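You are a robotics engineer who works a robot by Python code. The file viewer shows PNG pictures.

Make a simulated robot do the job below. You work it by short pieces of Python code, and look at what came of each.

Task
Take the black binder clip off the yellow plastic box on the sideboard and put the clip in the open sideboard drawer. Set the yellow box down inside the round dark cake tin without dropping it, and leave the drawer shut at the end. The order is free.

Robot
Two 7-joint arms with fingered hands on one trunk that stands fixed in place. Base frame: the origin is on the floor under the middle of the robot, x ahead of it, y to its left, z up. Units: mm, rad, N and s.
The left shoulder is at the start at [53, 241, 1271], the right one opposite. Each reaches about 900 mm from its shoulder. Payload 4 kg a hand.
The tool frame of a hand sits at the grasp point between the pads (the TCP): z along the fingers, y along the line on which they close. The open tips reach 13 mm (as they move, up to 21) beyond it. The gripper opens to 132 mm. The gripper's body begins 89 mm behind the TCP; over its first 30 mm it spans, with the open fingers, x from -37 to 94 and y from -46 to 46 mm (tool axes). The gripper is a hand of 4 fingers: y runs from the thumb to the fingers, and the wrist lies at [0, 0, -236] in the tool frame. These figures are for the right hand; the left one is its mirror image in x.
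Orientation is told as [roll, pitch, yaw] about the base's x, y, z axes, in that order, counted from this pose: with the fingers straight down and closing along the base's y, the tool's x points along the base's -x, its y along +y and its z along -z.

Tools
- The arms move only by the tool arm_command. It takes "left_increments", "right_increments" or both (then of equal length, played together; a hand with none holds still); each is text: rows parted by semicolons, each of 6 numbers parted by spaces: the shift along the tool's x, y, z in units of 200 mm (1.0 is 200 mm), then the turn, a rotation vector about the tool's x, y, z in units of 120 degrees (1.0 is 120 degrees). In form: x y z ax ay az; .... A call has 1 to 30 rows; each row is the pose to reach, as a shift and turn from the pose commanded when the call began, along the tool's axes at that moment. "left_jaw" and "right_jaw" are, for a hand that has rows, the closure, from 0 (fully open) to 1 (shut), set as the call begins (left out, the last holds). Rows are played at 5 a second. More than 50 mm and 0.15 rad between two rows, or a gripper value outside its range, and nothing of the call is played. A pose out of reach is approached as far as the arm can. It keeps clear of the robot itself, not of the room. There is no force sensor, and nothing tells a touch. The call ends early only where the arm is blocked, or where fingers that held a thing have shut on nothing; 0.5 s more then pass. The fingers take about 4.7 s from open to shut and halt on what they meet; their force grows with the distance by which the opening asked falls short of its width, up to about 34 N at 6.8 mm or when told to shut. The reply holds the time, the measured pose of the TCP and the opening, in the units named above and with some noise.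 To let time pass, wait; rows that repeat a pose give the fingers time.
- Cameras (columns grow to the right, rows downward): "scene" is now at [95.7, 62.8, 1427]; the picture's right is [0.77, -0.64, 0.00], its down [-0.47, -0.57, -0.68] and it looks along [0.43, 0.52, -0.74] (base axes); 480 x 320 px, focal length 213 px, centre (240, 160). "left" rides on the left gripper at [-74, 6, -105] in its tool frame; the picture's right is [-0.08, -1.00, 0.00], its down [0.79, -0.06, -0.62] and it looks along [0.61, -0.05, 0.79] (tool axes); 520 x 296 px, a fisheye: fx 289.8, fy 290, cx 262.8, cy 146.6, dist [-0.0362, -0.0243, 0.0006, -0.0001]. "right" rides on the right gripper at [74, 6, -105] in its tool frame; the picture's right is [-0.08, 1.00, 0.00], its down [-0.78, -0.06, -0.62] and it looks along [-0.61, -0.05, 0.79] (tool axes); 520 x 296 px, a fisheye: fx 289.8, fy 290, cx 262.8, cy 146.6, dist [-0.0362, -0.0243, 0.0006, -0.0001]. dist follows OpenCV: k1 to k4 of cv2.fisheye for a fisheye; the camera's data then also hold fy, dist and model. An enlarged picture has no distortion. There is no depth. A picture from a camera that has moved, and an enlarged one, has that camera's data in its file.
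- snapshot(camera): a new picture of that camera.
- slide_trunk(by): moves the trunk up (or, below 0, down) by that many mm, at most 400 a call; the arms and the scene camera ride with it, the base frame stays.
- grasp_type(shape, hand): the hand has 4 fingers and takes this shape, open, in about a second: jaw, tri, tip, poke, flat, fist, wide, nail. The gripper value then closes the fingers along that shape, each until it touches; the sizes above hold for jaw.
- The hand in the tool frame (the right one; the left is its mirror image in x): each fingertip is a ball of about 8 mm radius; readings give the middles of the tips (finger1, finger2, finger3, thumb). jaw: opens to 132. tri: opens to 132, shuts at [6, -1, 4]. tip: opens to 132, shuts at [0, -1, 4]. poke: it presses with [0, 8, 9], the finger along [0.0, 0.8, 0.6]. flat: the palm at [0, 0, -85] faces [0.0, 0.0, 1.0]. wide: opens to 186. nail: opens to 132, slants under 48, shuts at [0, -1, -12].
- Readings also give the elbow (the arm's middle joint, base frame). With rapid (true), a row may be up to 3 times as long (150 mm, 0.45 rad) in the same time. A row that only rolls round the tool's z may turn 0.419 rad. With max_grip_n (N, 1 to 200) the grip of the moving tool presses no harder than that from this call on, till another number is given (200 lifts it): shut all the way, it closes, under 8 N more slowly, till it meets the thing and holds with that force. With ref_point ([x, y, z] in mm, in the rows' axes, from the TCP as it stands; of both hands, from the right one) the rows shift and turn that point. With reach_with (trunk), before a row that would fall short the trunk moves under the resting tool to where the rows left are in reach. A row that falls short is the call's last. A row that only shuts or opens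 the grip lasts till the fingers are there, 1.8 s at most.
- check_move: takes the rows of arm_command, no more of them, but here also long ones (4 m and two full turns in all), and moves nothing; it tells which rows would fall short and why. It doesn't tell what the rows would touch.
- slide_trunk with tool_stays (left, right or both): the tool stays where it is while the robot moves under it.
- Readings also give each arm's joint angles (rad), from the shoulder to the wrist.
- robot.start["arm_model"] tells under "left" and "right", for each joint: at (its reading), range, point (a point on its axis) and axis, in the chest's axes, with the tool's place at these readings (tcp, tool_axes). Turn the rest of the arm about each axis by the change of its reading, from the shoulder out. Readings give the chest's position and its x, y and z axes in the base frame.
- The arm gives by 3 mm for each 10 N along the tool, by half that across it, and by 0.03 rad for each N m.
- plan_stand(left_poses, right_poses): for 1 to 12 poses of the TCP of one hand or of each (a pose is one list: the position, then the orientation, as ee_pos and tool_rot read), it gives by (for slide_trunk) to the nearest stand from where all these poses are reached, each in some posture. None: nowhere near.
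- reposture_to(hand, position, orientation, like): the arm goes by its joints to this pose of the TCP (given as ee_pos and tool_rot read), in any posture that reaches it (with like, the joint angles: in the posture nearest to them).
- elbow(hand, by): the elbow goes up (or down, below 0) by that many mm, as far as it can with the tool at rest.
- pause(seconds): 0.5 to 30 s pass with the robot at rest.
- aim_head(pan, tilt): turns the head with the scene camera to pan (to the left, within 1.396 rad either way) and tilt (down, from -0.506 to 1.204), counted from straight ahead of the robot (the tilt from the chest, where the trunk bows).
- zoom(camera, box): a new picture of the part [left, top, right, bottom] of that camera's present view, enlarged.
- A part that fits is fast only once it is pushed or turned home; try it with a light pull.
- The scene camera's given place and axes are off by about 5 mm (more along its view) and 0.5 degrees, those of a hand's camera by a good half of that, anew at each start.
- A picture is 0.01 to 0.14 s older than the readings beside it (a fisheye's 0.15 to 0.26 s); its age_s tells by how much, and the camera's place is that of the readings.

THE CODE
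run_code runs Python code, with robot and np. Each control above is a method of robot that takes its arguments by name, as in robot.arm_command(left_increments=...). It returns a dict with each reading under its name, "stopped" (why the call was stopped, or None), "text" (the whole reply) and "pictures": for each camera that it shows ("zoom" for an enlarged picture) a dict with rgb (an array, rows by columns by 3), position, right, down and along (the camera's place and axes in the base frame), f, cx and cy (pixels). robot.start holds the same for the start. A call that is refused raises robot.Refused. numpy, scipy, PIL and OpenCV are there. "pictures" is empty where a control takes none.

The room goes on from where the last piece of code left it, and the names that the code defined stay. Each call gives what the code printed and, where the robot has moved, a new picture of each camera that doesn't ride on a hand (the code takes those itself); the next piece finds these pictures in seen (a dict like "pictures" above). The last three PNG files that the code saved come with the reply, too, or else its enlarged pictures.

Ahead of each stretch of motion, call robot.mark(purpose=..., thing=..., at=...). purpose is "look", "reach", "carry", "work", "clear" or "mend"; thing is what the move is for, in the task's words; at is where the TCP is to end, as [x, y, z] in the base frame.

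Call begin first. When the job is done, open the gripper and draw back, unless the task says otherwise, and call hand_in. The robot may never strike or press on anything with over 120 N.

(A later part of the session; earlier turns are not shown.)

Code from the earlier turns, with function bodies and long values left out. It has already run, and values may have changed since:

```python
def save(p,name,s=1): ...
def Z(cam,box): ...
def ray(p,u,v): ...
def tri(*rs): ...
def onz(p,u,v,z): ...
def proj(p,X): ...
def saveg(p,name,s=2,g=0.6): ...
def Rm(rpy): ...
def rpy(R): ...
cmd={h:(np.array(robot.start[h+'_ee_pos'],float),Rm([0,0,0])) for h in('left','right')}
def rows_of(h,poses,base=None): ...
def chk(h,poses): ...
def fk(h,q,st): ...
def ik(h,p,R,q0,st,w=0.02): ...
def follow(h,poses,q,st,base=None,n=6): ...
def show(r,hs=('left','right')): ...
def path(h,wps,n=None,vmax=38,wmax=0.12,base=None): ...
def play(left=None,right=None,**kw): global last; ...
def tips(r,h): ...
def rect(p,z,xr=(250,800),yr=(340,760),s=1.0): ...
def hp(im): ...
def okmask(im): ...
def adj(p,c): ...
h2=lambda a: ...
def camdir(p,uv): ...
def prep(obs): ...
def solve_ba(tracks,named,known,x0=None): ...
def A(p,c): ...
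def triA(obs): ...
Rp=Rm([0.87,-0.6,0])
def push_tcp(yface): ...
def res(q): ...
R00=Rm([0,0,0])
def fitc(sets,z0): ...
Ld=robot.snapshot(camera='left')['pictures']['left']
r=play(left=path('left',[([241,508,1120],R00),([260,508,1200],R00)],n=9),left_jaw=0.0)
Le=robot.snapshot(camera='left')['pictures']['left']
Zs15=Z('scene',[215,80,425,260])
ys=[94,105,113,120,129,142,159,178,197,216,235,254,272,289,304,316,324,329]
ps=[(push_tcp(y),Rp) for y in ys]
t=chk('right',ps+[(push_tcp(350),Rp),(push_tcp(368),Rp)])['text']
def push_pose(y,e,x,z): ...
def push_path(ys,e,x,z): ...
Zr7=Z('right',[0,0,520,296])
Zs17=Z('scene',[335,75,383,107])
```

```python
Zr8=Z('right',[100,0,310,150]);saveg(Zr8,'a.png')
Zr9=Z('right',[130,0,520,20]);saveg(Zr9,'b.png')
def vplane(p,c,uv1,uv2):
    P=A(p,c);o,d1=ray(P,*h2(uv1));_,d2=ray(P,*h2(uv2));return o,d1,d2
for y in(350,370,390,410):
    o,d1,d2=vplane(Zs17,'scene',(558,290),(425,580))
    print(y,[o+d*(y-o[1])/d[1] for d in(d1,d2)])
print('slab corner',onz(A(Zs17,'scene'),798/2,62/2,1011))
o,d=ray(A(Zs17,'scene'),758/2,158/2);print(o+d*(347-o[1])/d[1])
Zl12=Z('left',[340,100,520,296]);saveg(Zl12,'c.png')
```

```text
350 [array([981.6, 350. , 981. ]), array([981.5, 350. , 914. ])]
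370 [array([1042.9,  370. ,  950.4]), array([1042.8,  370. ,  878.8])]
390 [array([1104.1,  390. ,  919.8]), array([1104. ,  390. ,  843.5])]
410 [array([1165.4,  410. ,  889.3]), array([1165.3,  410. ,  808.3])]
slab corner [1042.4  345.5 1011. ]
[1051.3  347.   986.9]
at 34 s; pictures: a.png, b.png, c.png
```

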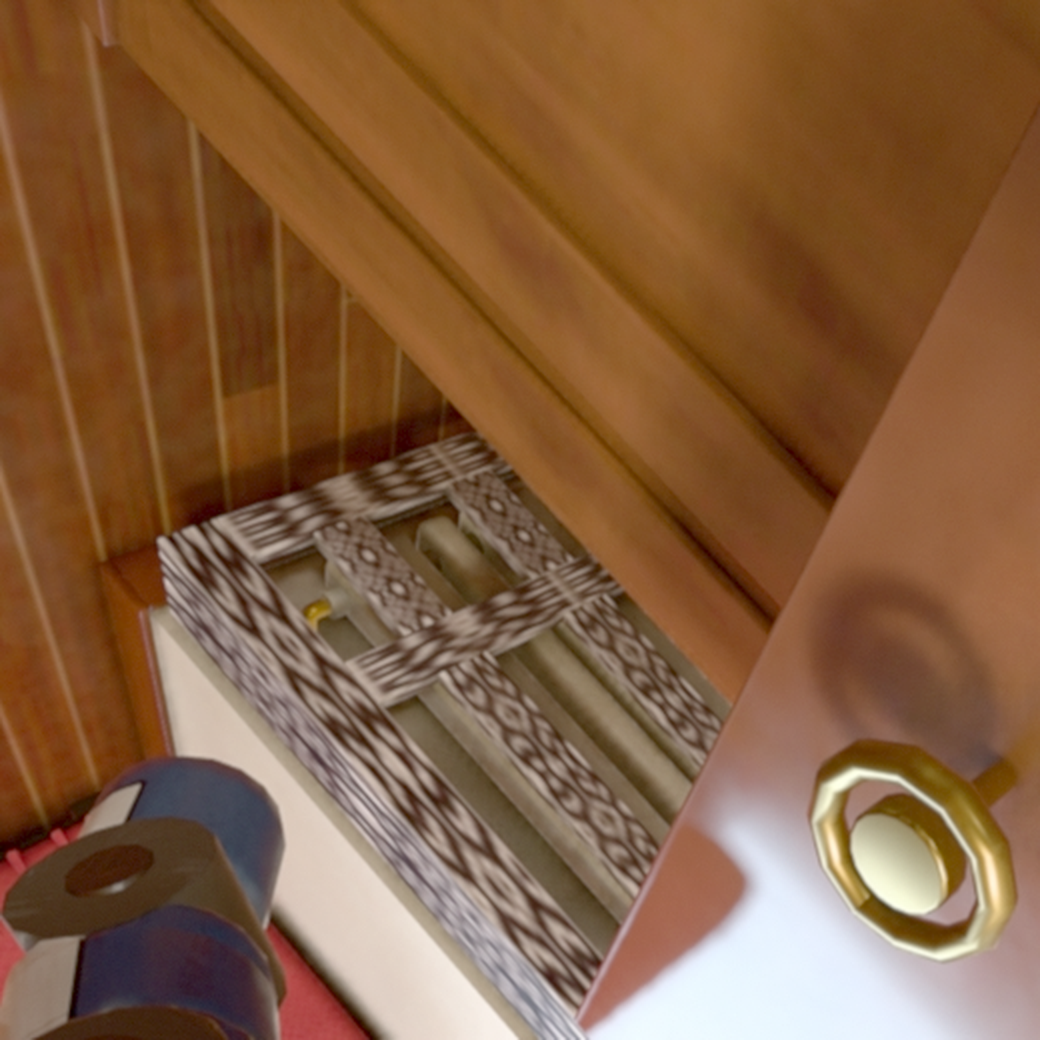

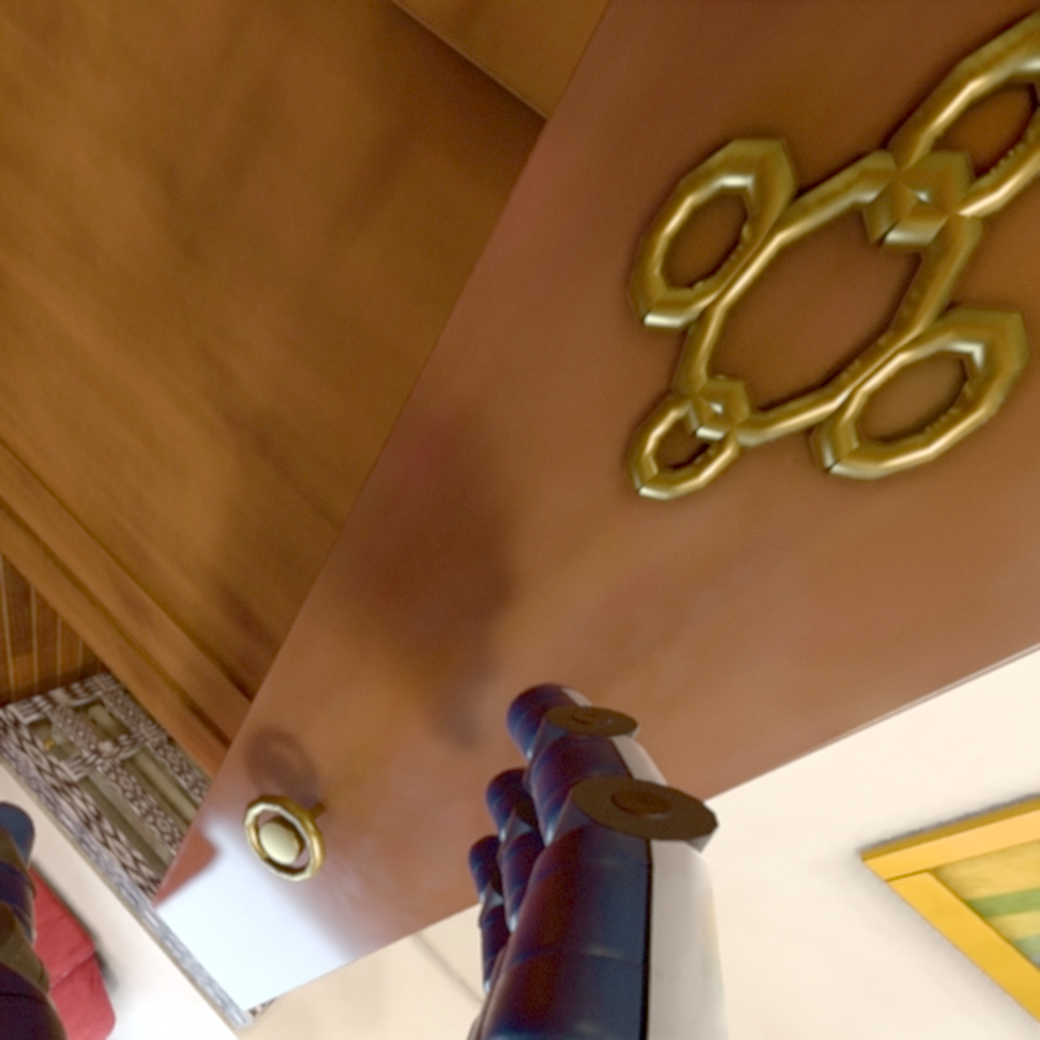

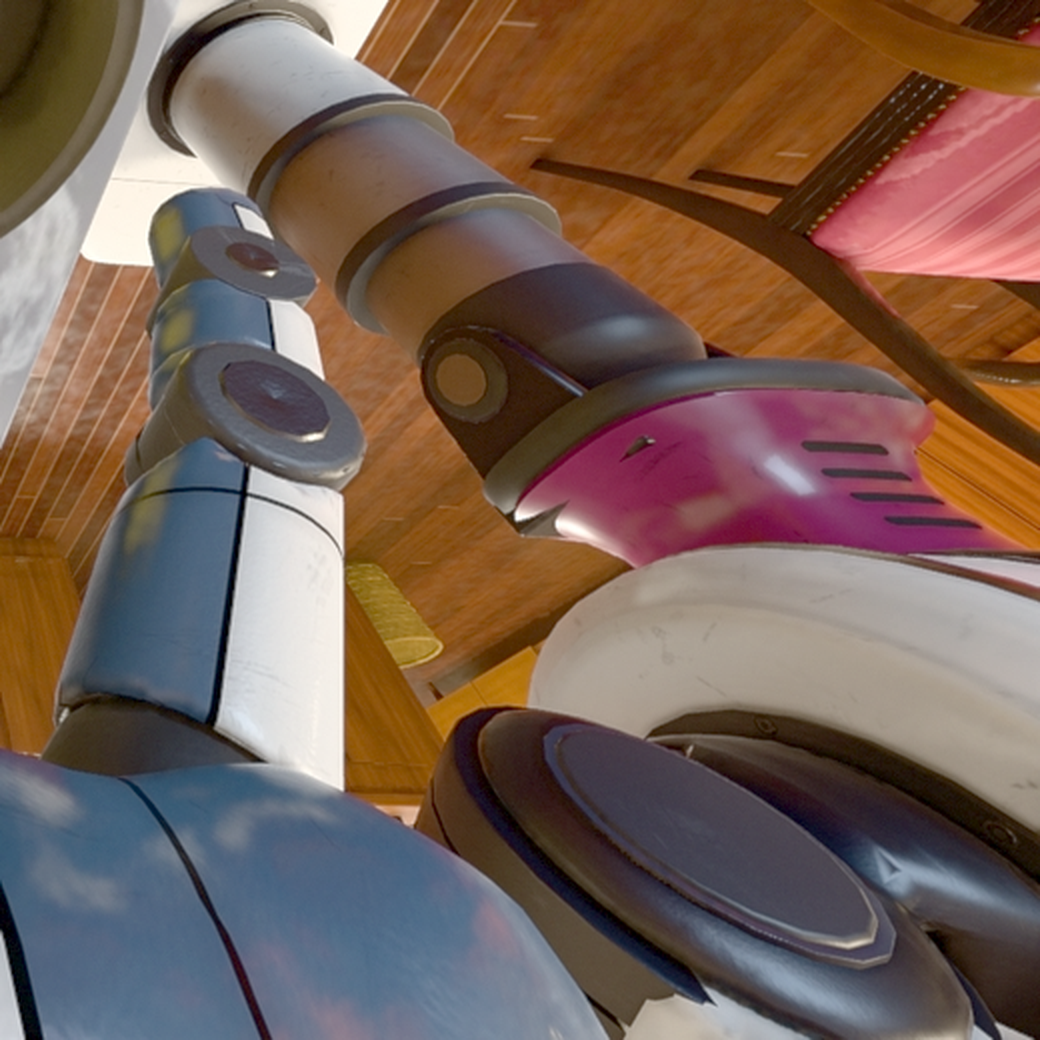

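```python
o1,a1,b1=vplane(Zs17,'scene',(558,290),(425,580));o2,a2,b2=vplane(Zr8,'right',(460,410),(735,700))
for d in(a2,b2):
    t=np.linalg.solve(np.c_[a1[:2],-d[:2]],(o2-o1)[:2]);print((o1+t[0]*a1)[:2])
for e,x,z in(([0.87,-0.6,0],520,944),([0.87,-0.6,0],512,946),([0.85,-0.8,0],515,942),([0.8,-0.9,0],515,942),([0.85,-0.7,-0.15],515,942)):
    print(e,x,z);chk('right',push_path(ys+[340,350,360,370,380,390,400],e,x,z))
```

```text
[992.1 353.4]
[987.7 352. ]
[0.87, -0.6, 0] 520 944
right hand would fall short: row 23, 24, 25 (row 23: the arm would meet the robot's body; short by 10.0 mm and 0.0 rad; the last pose is in reach with the trunk moved by -100.0 mm; with reach_with the robot looks for a place from which the rows are in reach)
right fingertips at the last pose, as now bent (base frame): [[500.0, 393.0, 931.0], [519.0, 393.0, 944.0], [538.0, 393.0, 957.0], [583.0, 296.0, 850.0]]
[0.87, -0.6, 0] 512 946
right hand would fall short: row 23, 24, 25 (row 23: the arm would meet the robot's body; short by 10.0 mm and 0.0 rad; the last pose is in reach with the trunk moved by -100.0 mm; with reach_with the robot looks for a place from which the rows are in reach)
right fingertips at the last pose, as now bent (base frame): [[492.0, 393.0, 933.0], [511.0, 393.0, 946.0], [530.0, 393.0, 959.0], [575.0, 296.0, 852.0]]
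[0.85, -0.8, 0] 515 942
right hand would fall short: row 24, 25 (row 24: the arm would meet the robot's body; short by 10.0 mm and 0.0 rad; the last pose is in reach with the trunk moved by -50.0 mm; with reach_with the robot looks for a place from which the rows are in reach)
right fingertips at the last pose, as now bent (base frame): [[498.0, 393.0, 925.0], [514.0, 393.0, 942.0], [530.0, 393.0, 958.0], [594.0, 294.0, 864.0]]
[0.8, -0.9, 0] 515 942
right hand would fall short: row 24, 25 (row 24: the arm would meet the robot's body; short by 9.0 mm and 0.0 rad; the last pose is in reach with the trunk moved by -50.0 mm; with reach_with the robot looks for a place from which the rows are in reach)
right fingertips at the last pose, as now bent (base frame): [[500.0, 393.0, 924.0], [514.0, 393.0, 942.0], [528.0, 393.0, 960.0], [597.0, 289.0, 876.0]]
[0.85, -0.7, -0.15] 515 942
right hand would fall short: row 24, 25 (row 24: the arm would meet the robot's body; short by 10.0 mm and 0.0 rad; no clear posture reaches the last pose from here; with reach_with the robot looks for a place from which the rows are in reach)
right fingertips at the last pose, as now bent (base frame): [[496.0, 396.0, 927.0], [514.0, 393.0, 942.0], [531.0, 391.0, 956.0], [570.0, 285.0, 856.0]]
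at 34 s; pictures: scene
```

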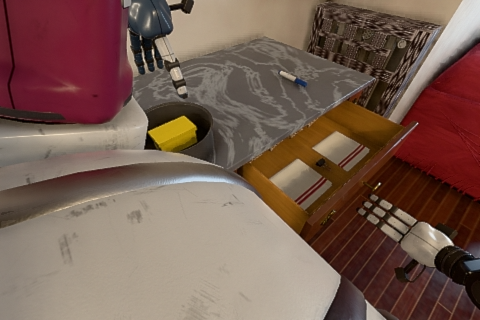

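```python
EP,XP,ZP=[0.85,-0.8,0],516,942
ys=[90,99,108,115,122,131,144,161,180,199,218,237,256,274,291,306,318,327,332]
def push_path(ys):
    out=[]
    for y in ys:
        a=np.clip((y-84)/31,0,1)
        out.append(push_pose(y,np.array([0.87,-0.6,0])*(1-a)+np.array(EP)*a,535*(1-a)+XP*a,938*(1-a)+ZP*a))
    return out
t=chk('right',push_path(ys+[340,350,360,370,378]))['text'];assert t.startswith('every row')
robot.mark(purpose='work',thing='sideboard drawer',at=push_pose(358,EP,XP,ZP)[0].round().tolist())
r=play(right=push_path(ys));print(cmd['right'][0],tips(r,'right'))
R3=robot.snapshot(camera='right')['pictures']['right'];saveg(R3,'a.png')
Zr6=Z('right',[0,0,520,296]);saveg(Zr6,'b.png')
Zs16=Z('scene',[215,70,395,200]);saveg(Zs16,'c.png')
```

```text
every row is in reach
right fingertips at the last pose, as now bent (base frame): [[499.0, 371.0, 925.0], [515.0, 371.0, 942.0], [531.0, 371.0, 958.0], [595.0, 272.0, 864.0]]
t 38.9 stopped None chest [33.0, -1.4, 1272.4]
right [551.9, 270.3, 905.1] [0.856, -0.801, 0.0] gap 131.4 [[22.6, 73.7, 4.8], [0.1, 73.6, 5.3], [-23.6, 74.9, 5.2], [-0.2, -76.2, 3.5]] 
   q [1.44, -0.185, 0.894, 1.239, -0.267, 0.405, -1.925] elbow [377.6, -156.7, 1207.8]
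[553.5 271.4 905.6] [[498.5 322.2 925.4]
 [514.4 322.5 941.3]
 [530.2 323.3 959. ]
 [595.  223.  863.6]]
at 39 s; pictures: scene, a.png, b.png, c.png
```

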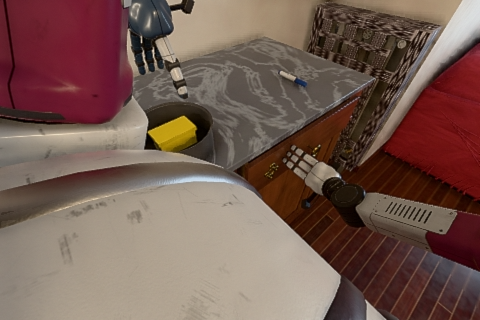

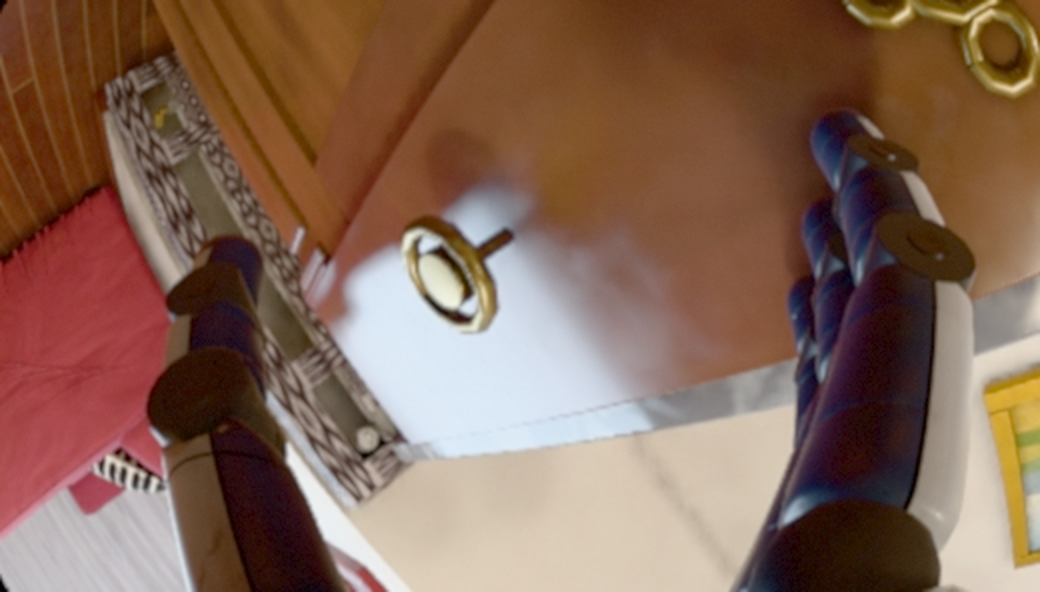

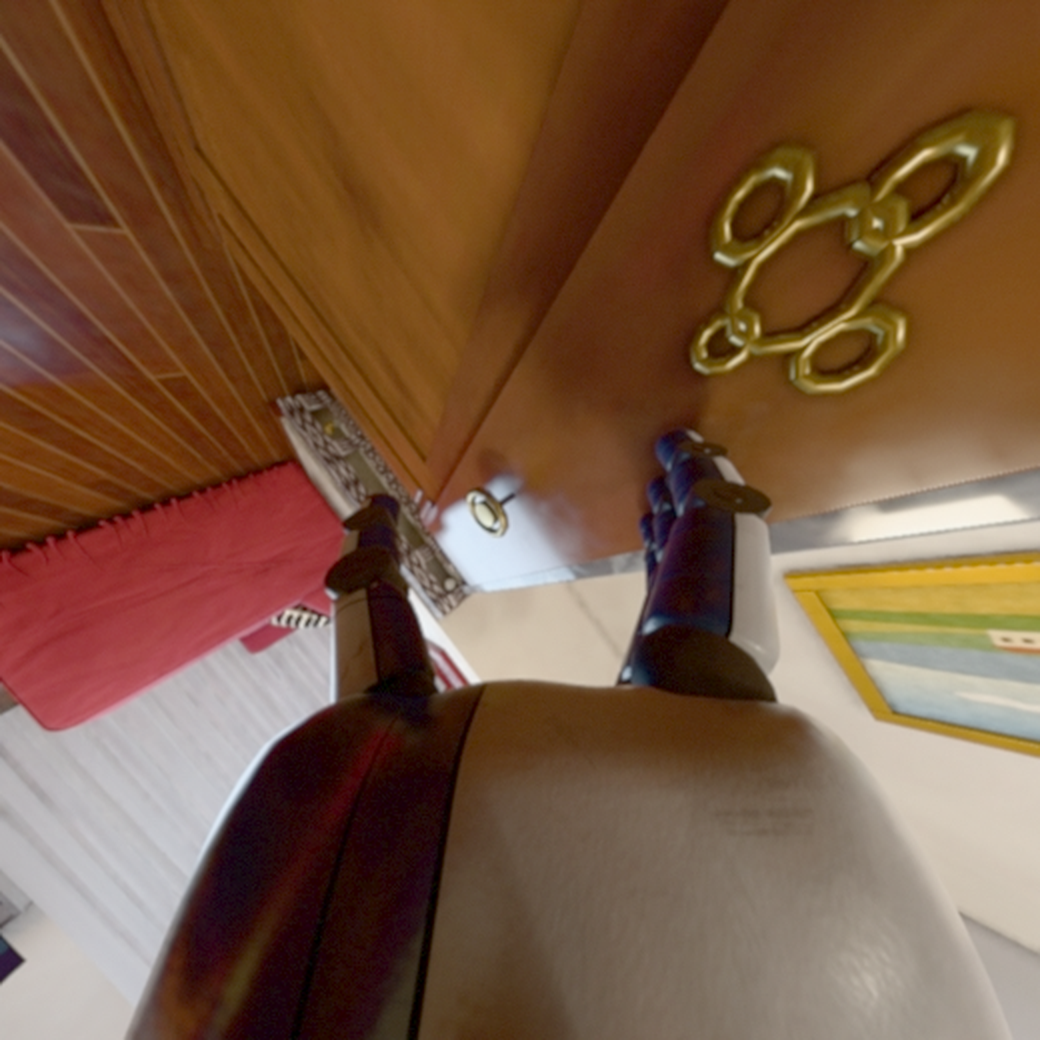

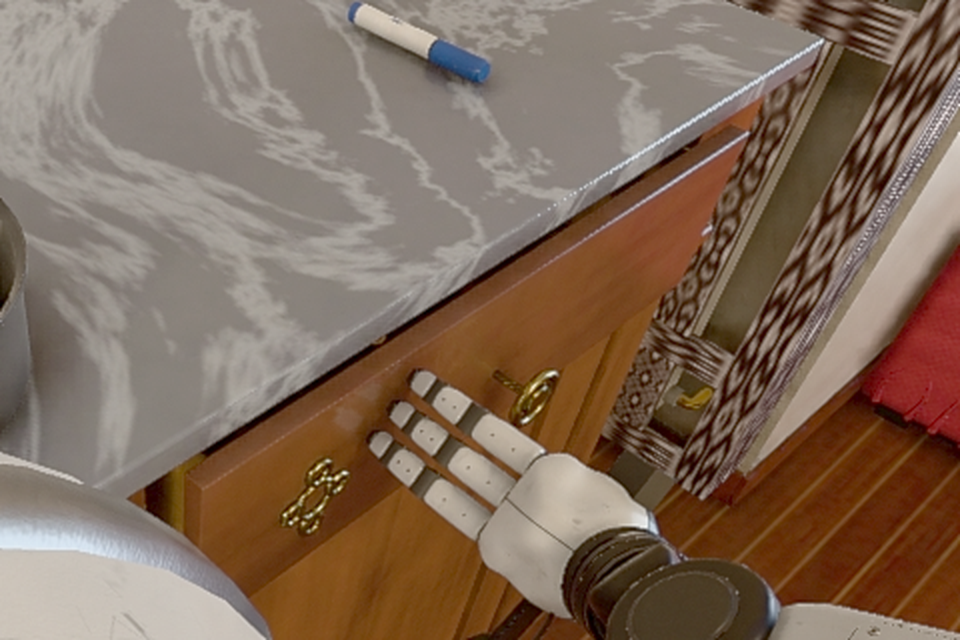

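```python
Zs18=Z('scene',[230,157,272,185]);saveg(Zs18,'a.png',2,0.5)
Zr10=Z('right',[110,40,280,190]);saveg(Zr10,'b.png')
```

```text
at 39 s; pictures: a.png, b.png
```

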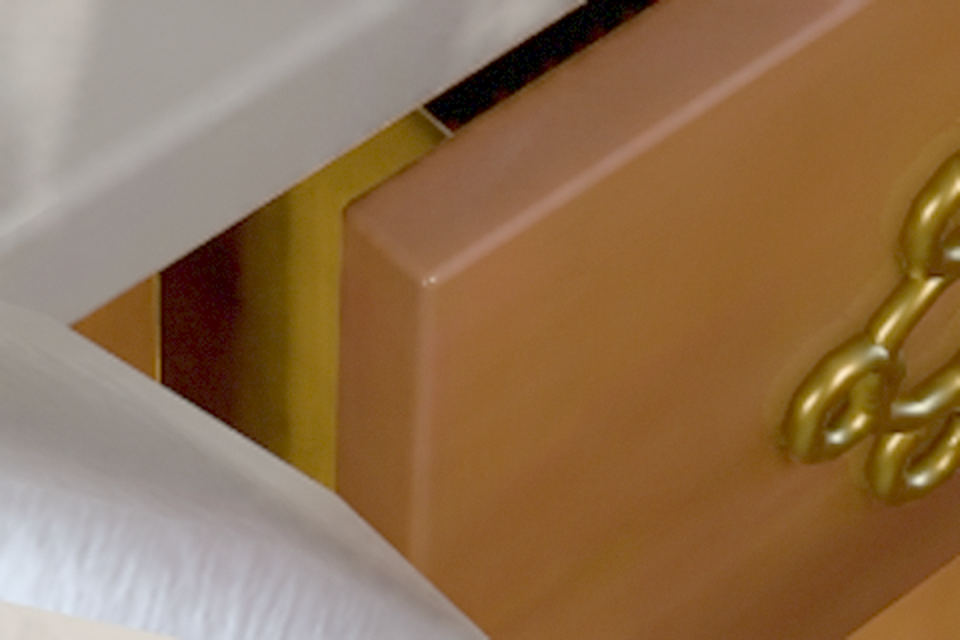

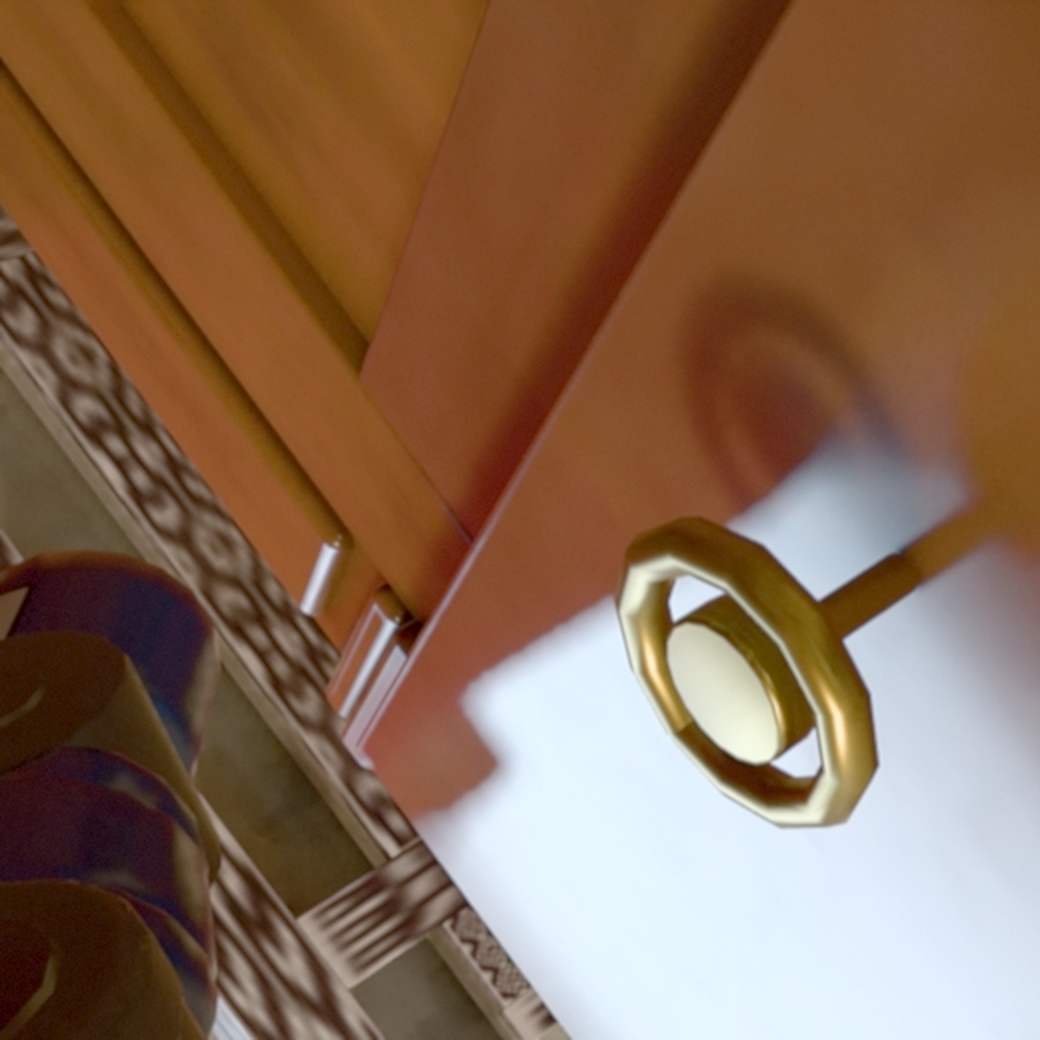

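```python
P=A(Zs18,'scene')
c0=onz(P,430/2,283/2,984);print('corner',c0, onz(P,345/2,209/2,984))
for dx in(0,2,4,6):
    o,d=ray(P,157/2,330/2);print(dx,o+d*(c0[0]-dx-o[0])/d[0])
# door's right edge from two right-camera places
o1,a1,b1=vplane(Zr8,'right',(480,270),(780,605));o2,a2,b2=vplane(Zr10,'right',(0,62),(330,520))
for d in(a2,b2):
  for e in(a1,b1):
    t=np.linalg.solve(np.c_[e[:2],-d[:2]],(o2-o1)[:2]);print((o1+t[0]*e)[:2])
print(triA([('scene',Zs16,h2((497,375))),('right',Zr10,h2((910,568)))]))
```

```text
corner [350.8 329.2 984. ] [350.7 344.3 984. ]
0 [350.8 381.  927.3]
2 [348.8 378.5 931.2]
4 [346.8 375.9 935.1]
6 [344.8 373.4 939. ]
[895.3 356.5]
[914.7 363.8]
[890.2 351.7]
[909.2 358.7]
(array([638. , 328.2, 893.7]), [0.0017089166340850798, 0.0017089166339383471])
at 39 s; pictures: none, as the robot has not moved
```

```python
def push2(ys,e,x,z,y0=332,span=32):
    out=[]
    for y in ys:
        a=np.clip((y-y0)/span,0,1)
        out.append(push_pose(y,np.array(EP)*(1-a)+np.array(e)*a,XP*(1-a)+x*a,ZP*(1-a)+z*a))
    return out
Y2=[337,345,353,359,364,370,375,379,383,387,391,395,399]
for e,x,z in((EP,XP,ZP),([0.85,-0.95,0],514,940),([0.85,-1.05,0],512,938)):
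    print(e,x,z);chk('right',push2(Y2,e,x,z))
for nm,a,b in [('tip3',(422,383),(803,297)),('tip1',(381,445),(838,137))]:
    print(nm,triA([('scene',Zs16,h2(a)),('right',R3,h2(b))]))
```

```text
[0.85, -0.8, 0] 516 942
right hand would fall short: row 10, 11, 12, 13 (row 10: the arm would meet the robot's body; short by 4.0 mm and 0.0 rad; the last pose is in reach with the trunk moved by -50.0 mm; with reach_with the robot looks for a place from which the rows are in reach)
right fingertips at the last pose, as now bent (base frame): [[499.0, 392.0, 925.0], [515.0, 392.0, 942.0], [530.0, 393.0, 959.0], [595.0, 293.0, 864.0]]
[0.85, -0.95, 0] 514 940
right hand would fall short: row 11, 12, 13 (row 11: the arm would meet the robot's body; short by 4.0 mm and 0.0 rad; the last pose is in reach with the trunk moved by -50.0 mm; with reach_with the robot looks for a place from which the rows are in reach)
right fingertips at the last pose, as now bent (base frame): [[499.0, 392.0, 921.0], [513.0, 392.0, 940.0], [526.0, 393.0, 959.0], [604.0, 293.0, 874.0]]
[0.85, -1.05, 0] 512 938
right hand would fall short: row 12, 13 (row 12: the arm would meet the robot's body; short by 4.0 mm and 0.0 rad; the last pose is in reach with the trunk moved by -50.0 mm; with reach_with the robot looks for a place from which the rows are in reach)
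right fingertips at the last pose, as now bent (base frame): [[499.0, 392.0, 918.0], [511.0, 392.0, 938.0], [522.0, 393.0, 958.0], [608.0, 293.0, 882.0]]
tip3 (array([533.5, 321.8, 956.4]), [1.8576252621522193, 1.857625262152226])
tip1 (array([500.1, 320.9, 922.3]), [1.0301953692711443, 1.0301953692710855])
at 39 s; pictures: scene
```

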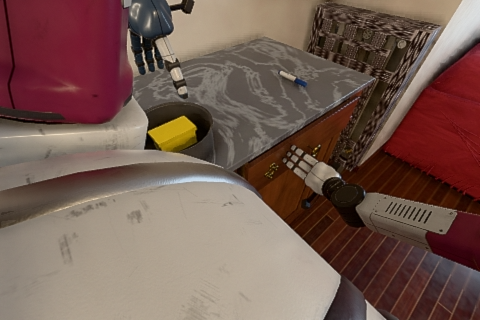

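```python
E2,X2,Z2=[0.85,-0.92,0],514,940
r=play(right=push2([337,344,351,357,362,365,367],E2,X2,Z2));print(cmd['right'][0],tips(r,'right'))
def face():
    z=Z('scene',[230,157,272,185]);saveg(z,'a.png',2,0.5)
    z2=Z('right',[110,40,280,190]);saveg(z2,'b.png')
    z3=Z('scene',[215,70,395,200]);saveg(z3,'c.png')
    return z,z2,z3
F1=face()
```

```text
t 41.2 stopped None chest [33.0, -1.6, 1271.9]
right [555.3, 305.1, 909.4] [0.863, -0.917, -0.001] gap 131.3 [[23.6, 73.5, 6.2], [0.1, 73.6, 5.3], [-23.0, 74.2, 4.2], [-0.2, -76.2, 3.5]] 
   q [1.276, -0.211, 1.086, 1.115, -0.222, 0.417, -2.297] elbow [363.8, -141.6, 1156.2]
[555.6 306.4 908.3] [[499.9 357.7 922.2]
 [513.6 357.  941.2]
 [526.8 356.6 960.3]
 [603.1 258.2 873. ]]
at 41 s; pictures: scene, a.png, b.png, c.png
```

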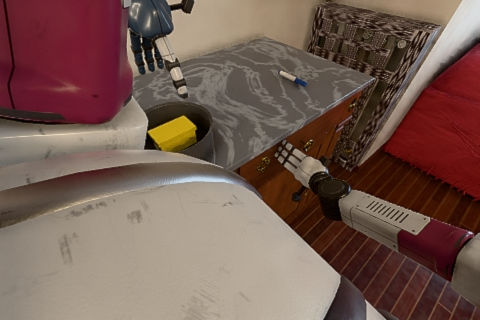

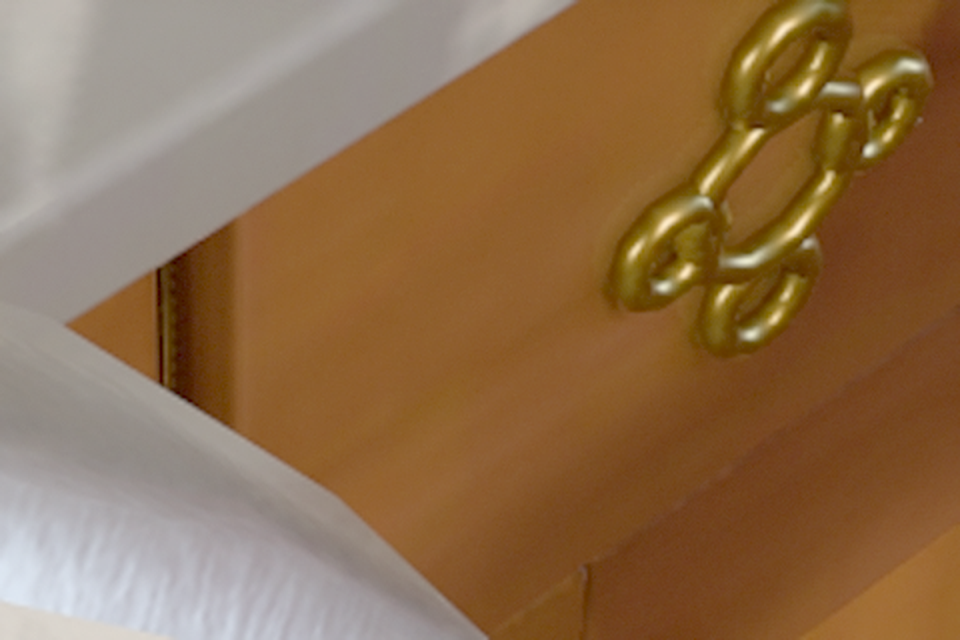

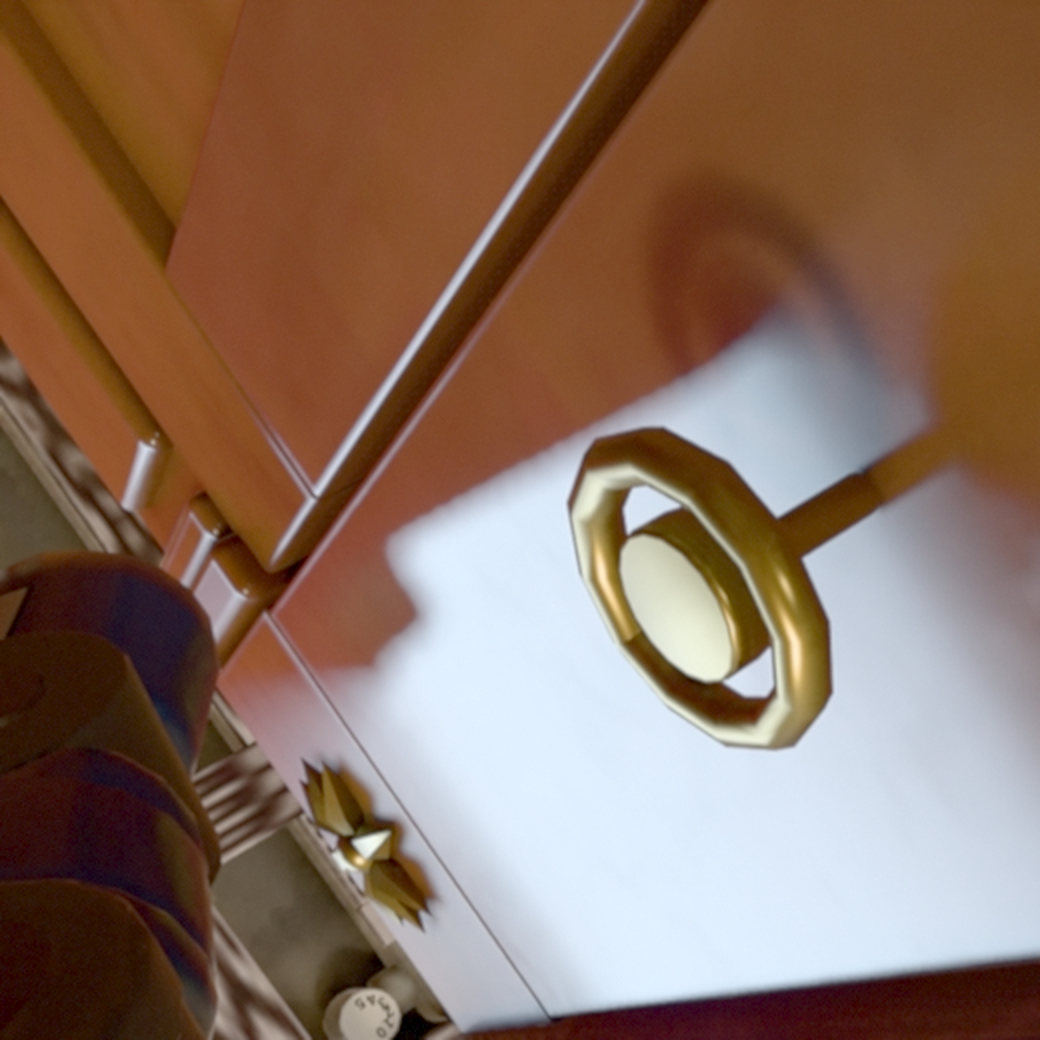

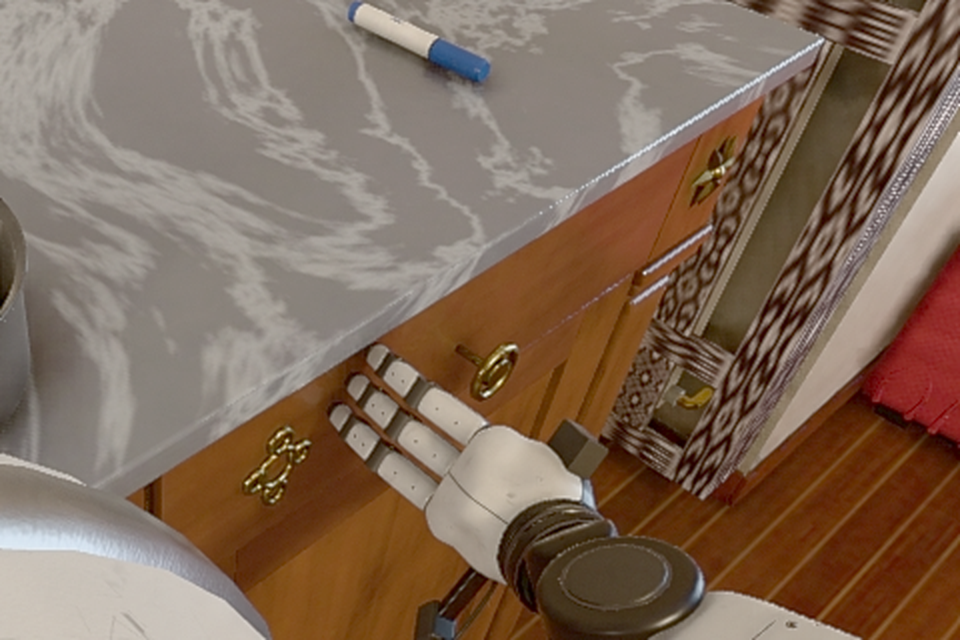

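```python
P1=A(F1[0],'scene')
o,d=ray(P1,236/2,300/2);print('edge now',o+d*(c0[0]-o[0])/d[0])
o,d=ray(P1,172/2,330/2);print('back edge now',o+d*(c0[0]-o[0])/d[0])
o,d=ray(P,422/2,450/2);print('edge before',o+d*(c0[0]-o[0])/d[0])
print('ornament',onz(P,803/2,464/2,897),onz(P1,637/2,312/2,897))
print('knob root',triA([('scene',F1[2],h2((459,349))),('right',F1[1],h2((875,488)))]))
print('door stile top',triA([('scene',F1[2],h2((600,302))),('right',F1[1],h2((316,496)))]))
Zs19=Z('scene',[310,108,358,140]);saveg(Zs19,'a.png',2,0.5)
Zs20=Z('scene',[245,165,305,205]);saveg(Zs20,'b.png',2,0.5)
Zr11=Z('right',[0,0,520,296]);saveg(Zr11,'c.png')
```

```text
edge now [350.8 364.6 947.9]
back edge now [350.8 377.7 929.8]
edge before [350.8 329.3 952.2]
ornament [418.7 325.6 897. ] [419.5 359.5 897. ]
knob root (array([638.1, 364.3, 893.6]), [0.8281728218083598, 0.8281728218082656])
door stile top (array([863.3, 370.9, 815.2]), [3.485616466716227, 3.4856164667161744])
at 41 s; pictures: a.png, b.png, c.png
```

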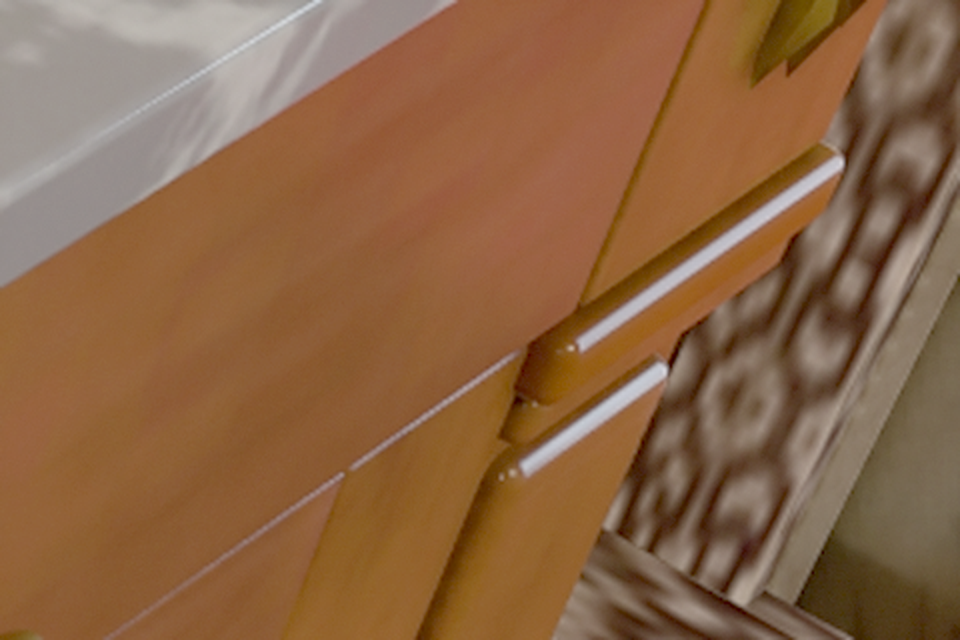

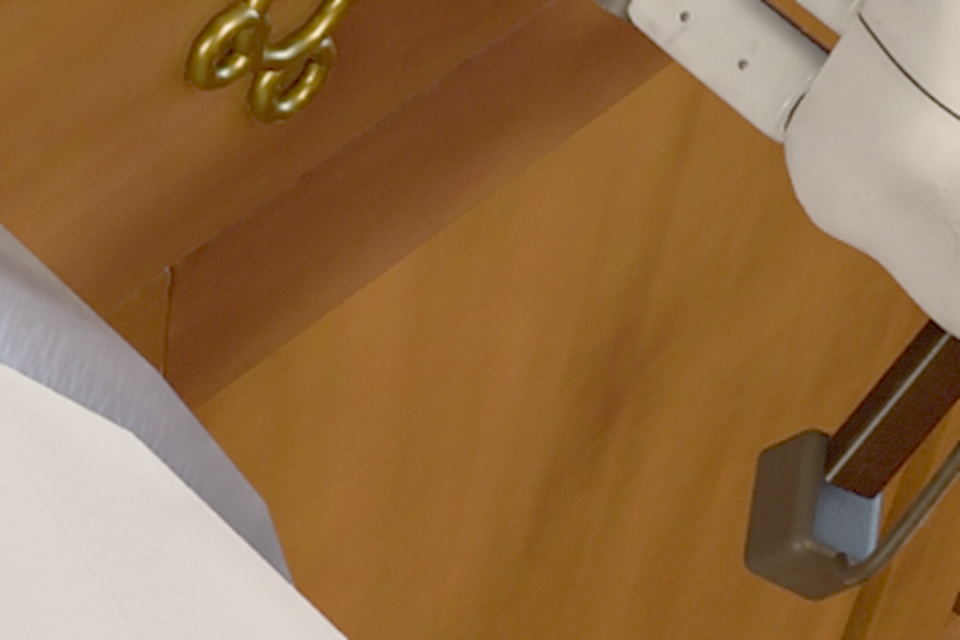

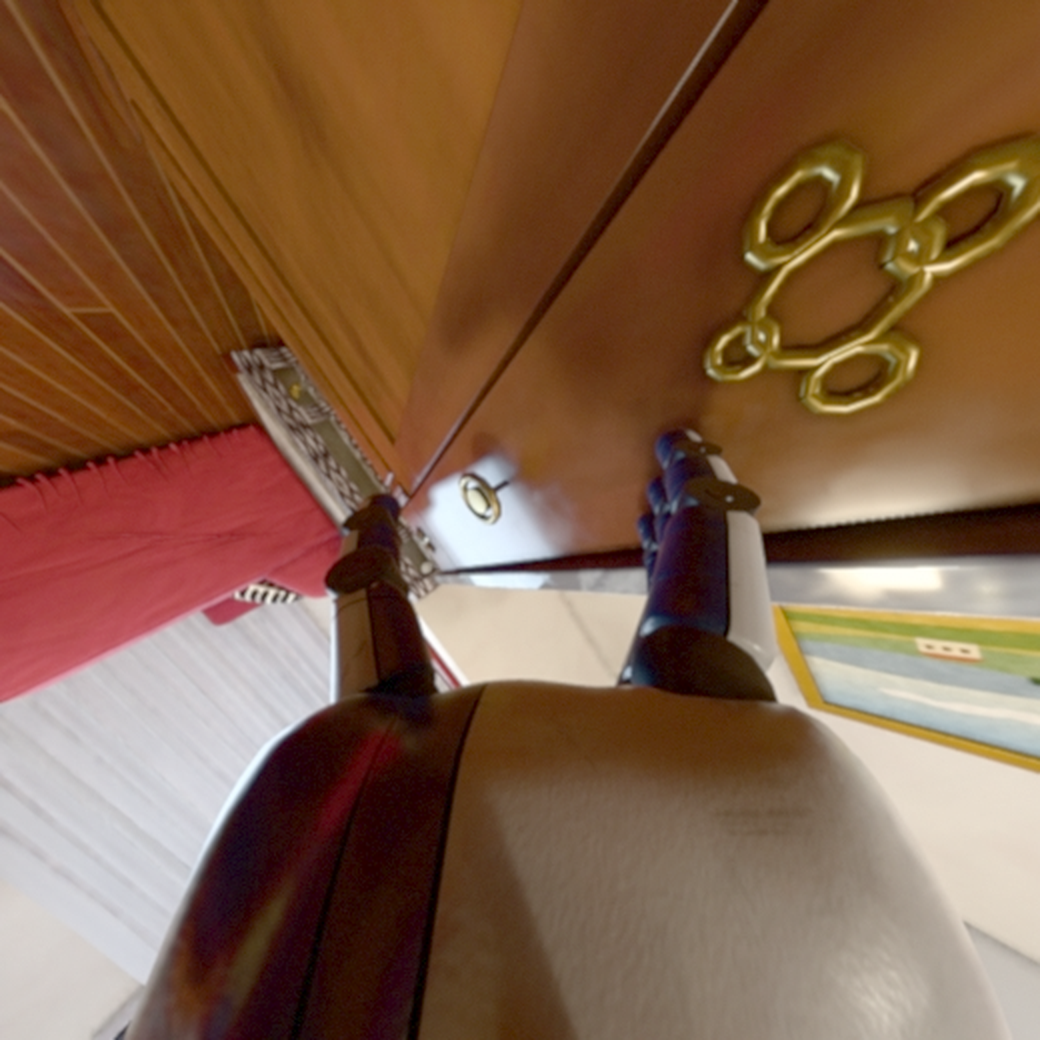

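```python
r=play(right=push2([370,372,373],E2,X2,Z2));print(cmd['right'][0],tips(r,'right'))
F2=face()
Zs21=Z('scene',[310,108,358,140]);saveg(Zs21,'c.png',2,0.5)
```

```text
t 42.1 stopped None chest [33.1, -1.4, 1271.9]
right [555.0, 311.4, 908.9] [0.865, -0.919, -0.004] gap 131.4 [[22.5, 74.7, 5.4], [0.1, 73.6, 5.3], [-23.0, 74.2, 4.2], [-0.2, -76.2, 3.5]] 
   q [1.271, -0.23, 1.082, 1.091, -0.22, 0.415, -2.293] elbow [363.6, -138.8, 1153.3]
[555.6 312.4 908.3] [[499.1 364.2 923.4]
 [513.3 363.3 940.7]
 [526.4 362.8 959.8]
 [602.8 264.4 872.5]]
at 42 s; pictures: scene, a.png, b.png, c.png
```

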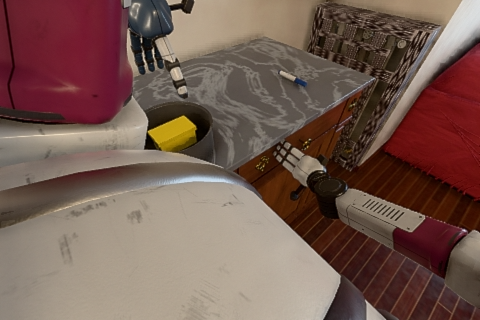

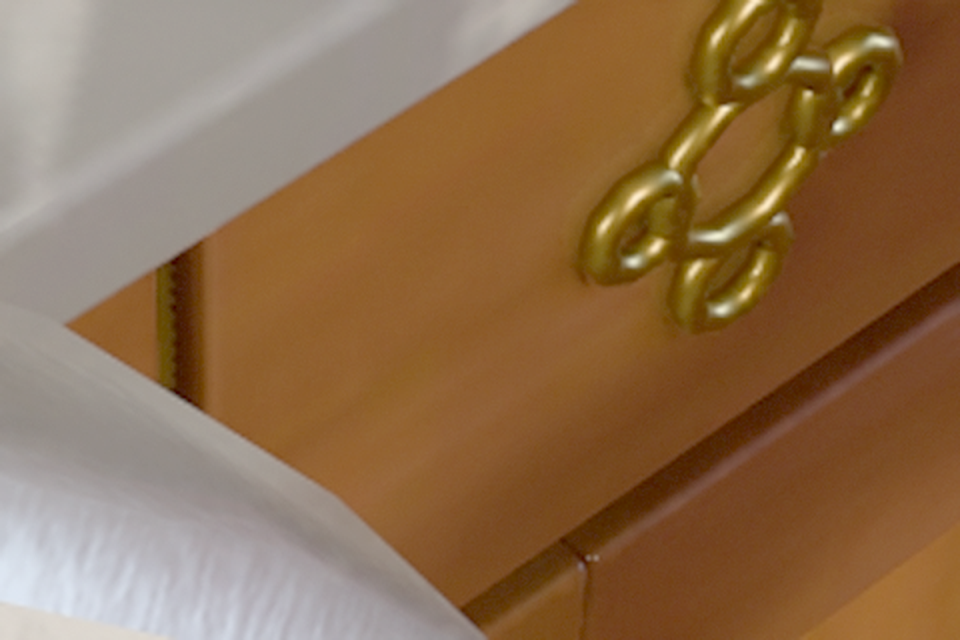

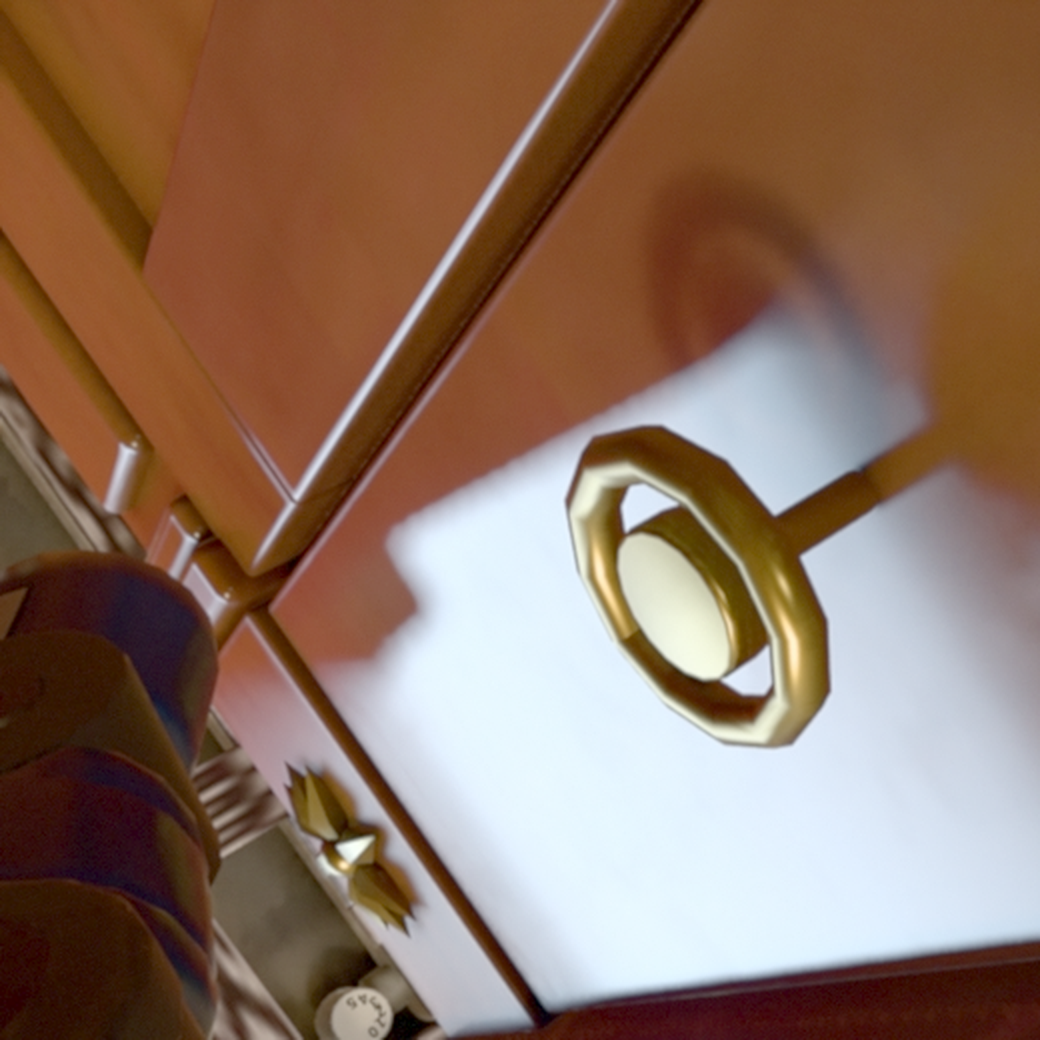

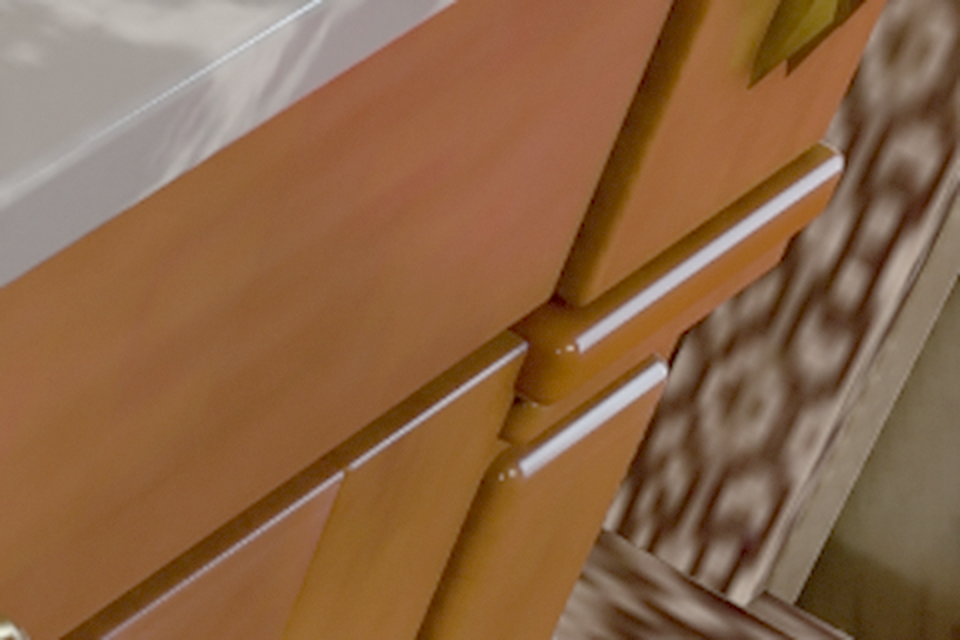

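```python
def push3(ys,e,x,z):
    out=[]
    for y in ys:
        a=np.clip((y-373)/11,0,1)
        out.append(push_pose(y,np.array(E2)*(1-a)+np.array(e)*a,X2*(1-a)+x*a,Z2*(1-a)+z*a))
    return out
for E3,X3,Z3 in((E2,X2,Z2),([0.85,-0.98,0],513,939),([0.85,-1.05,0],512,938)):
    t=chk('right',push3([376,379,382,384,388],E3,X3,Z3))['text']
    if t.startswith('every row'):break
else: raise SystemExit
print(E3)
r=play(right=push3([376,379,382,384],E3,X3,Z3));print(cmd['right'][0],tips(r,'right'))
F3=face()
Zs22=Z('scene',[310,108,358,140]);saveg(Zs22,'c.png',2,0.5)
```

```text
every row is in reach
right fingertips at the last pose, as now bent (base frame): [[499.0, 381.0, 921.0], [513.0, 381.0, 940.0], [527.0, 381.0, 958.0], [602.0, 282.0, 872.0]]
[0.85, -0.92, 0]
t 43.8 stopped None chest [31.0, -3.7, 1271.5]
right [553.9, 312.6, 909.6] [0.887, -0.921, 0.006] gap 132.0 [[23.6, 73.3, 6.3], [-0.7, 71.6, 5.7], [-23.3, 73.0, 5.8], [-0.2, -76.2, 3.5]] 
   q [1.161, -0.194, 1.255, 1.063, -0.176, 0.347, -2.559] elbow [350.8, -145.5, 1127.7]
[555.6 323.4 908.3] [[497.2 363.5 922.8]
 [512.7 362.  941.6]
 [525.6 363.  960.2]
 [603.1 267.5 872.7]]
at 44 s; pictures: scene, a.png, b.png, c.png
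```

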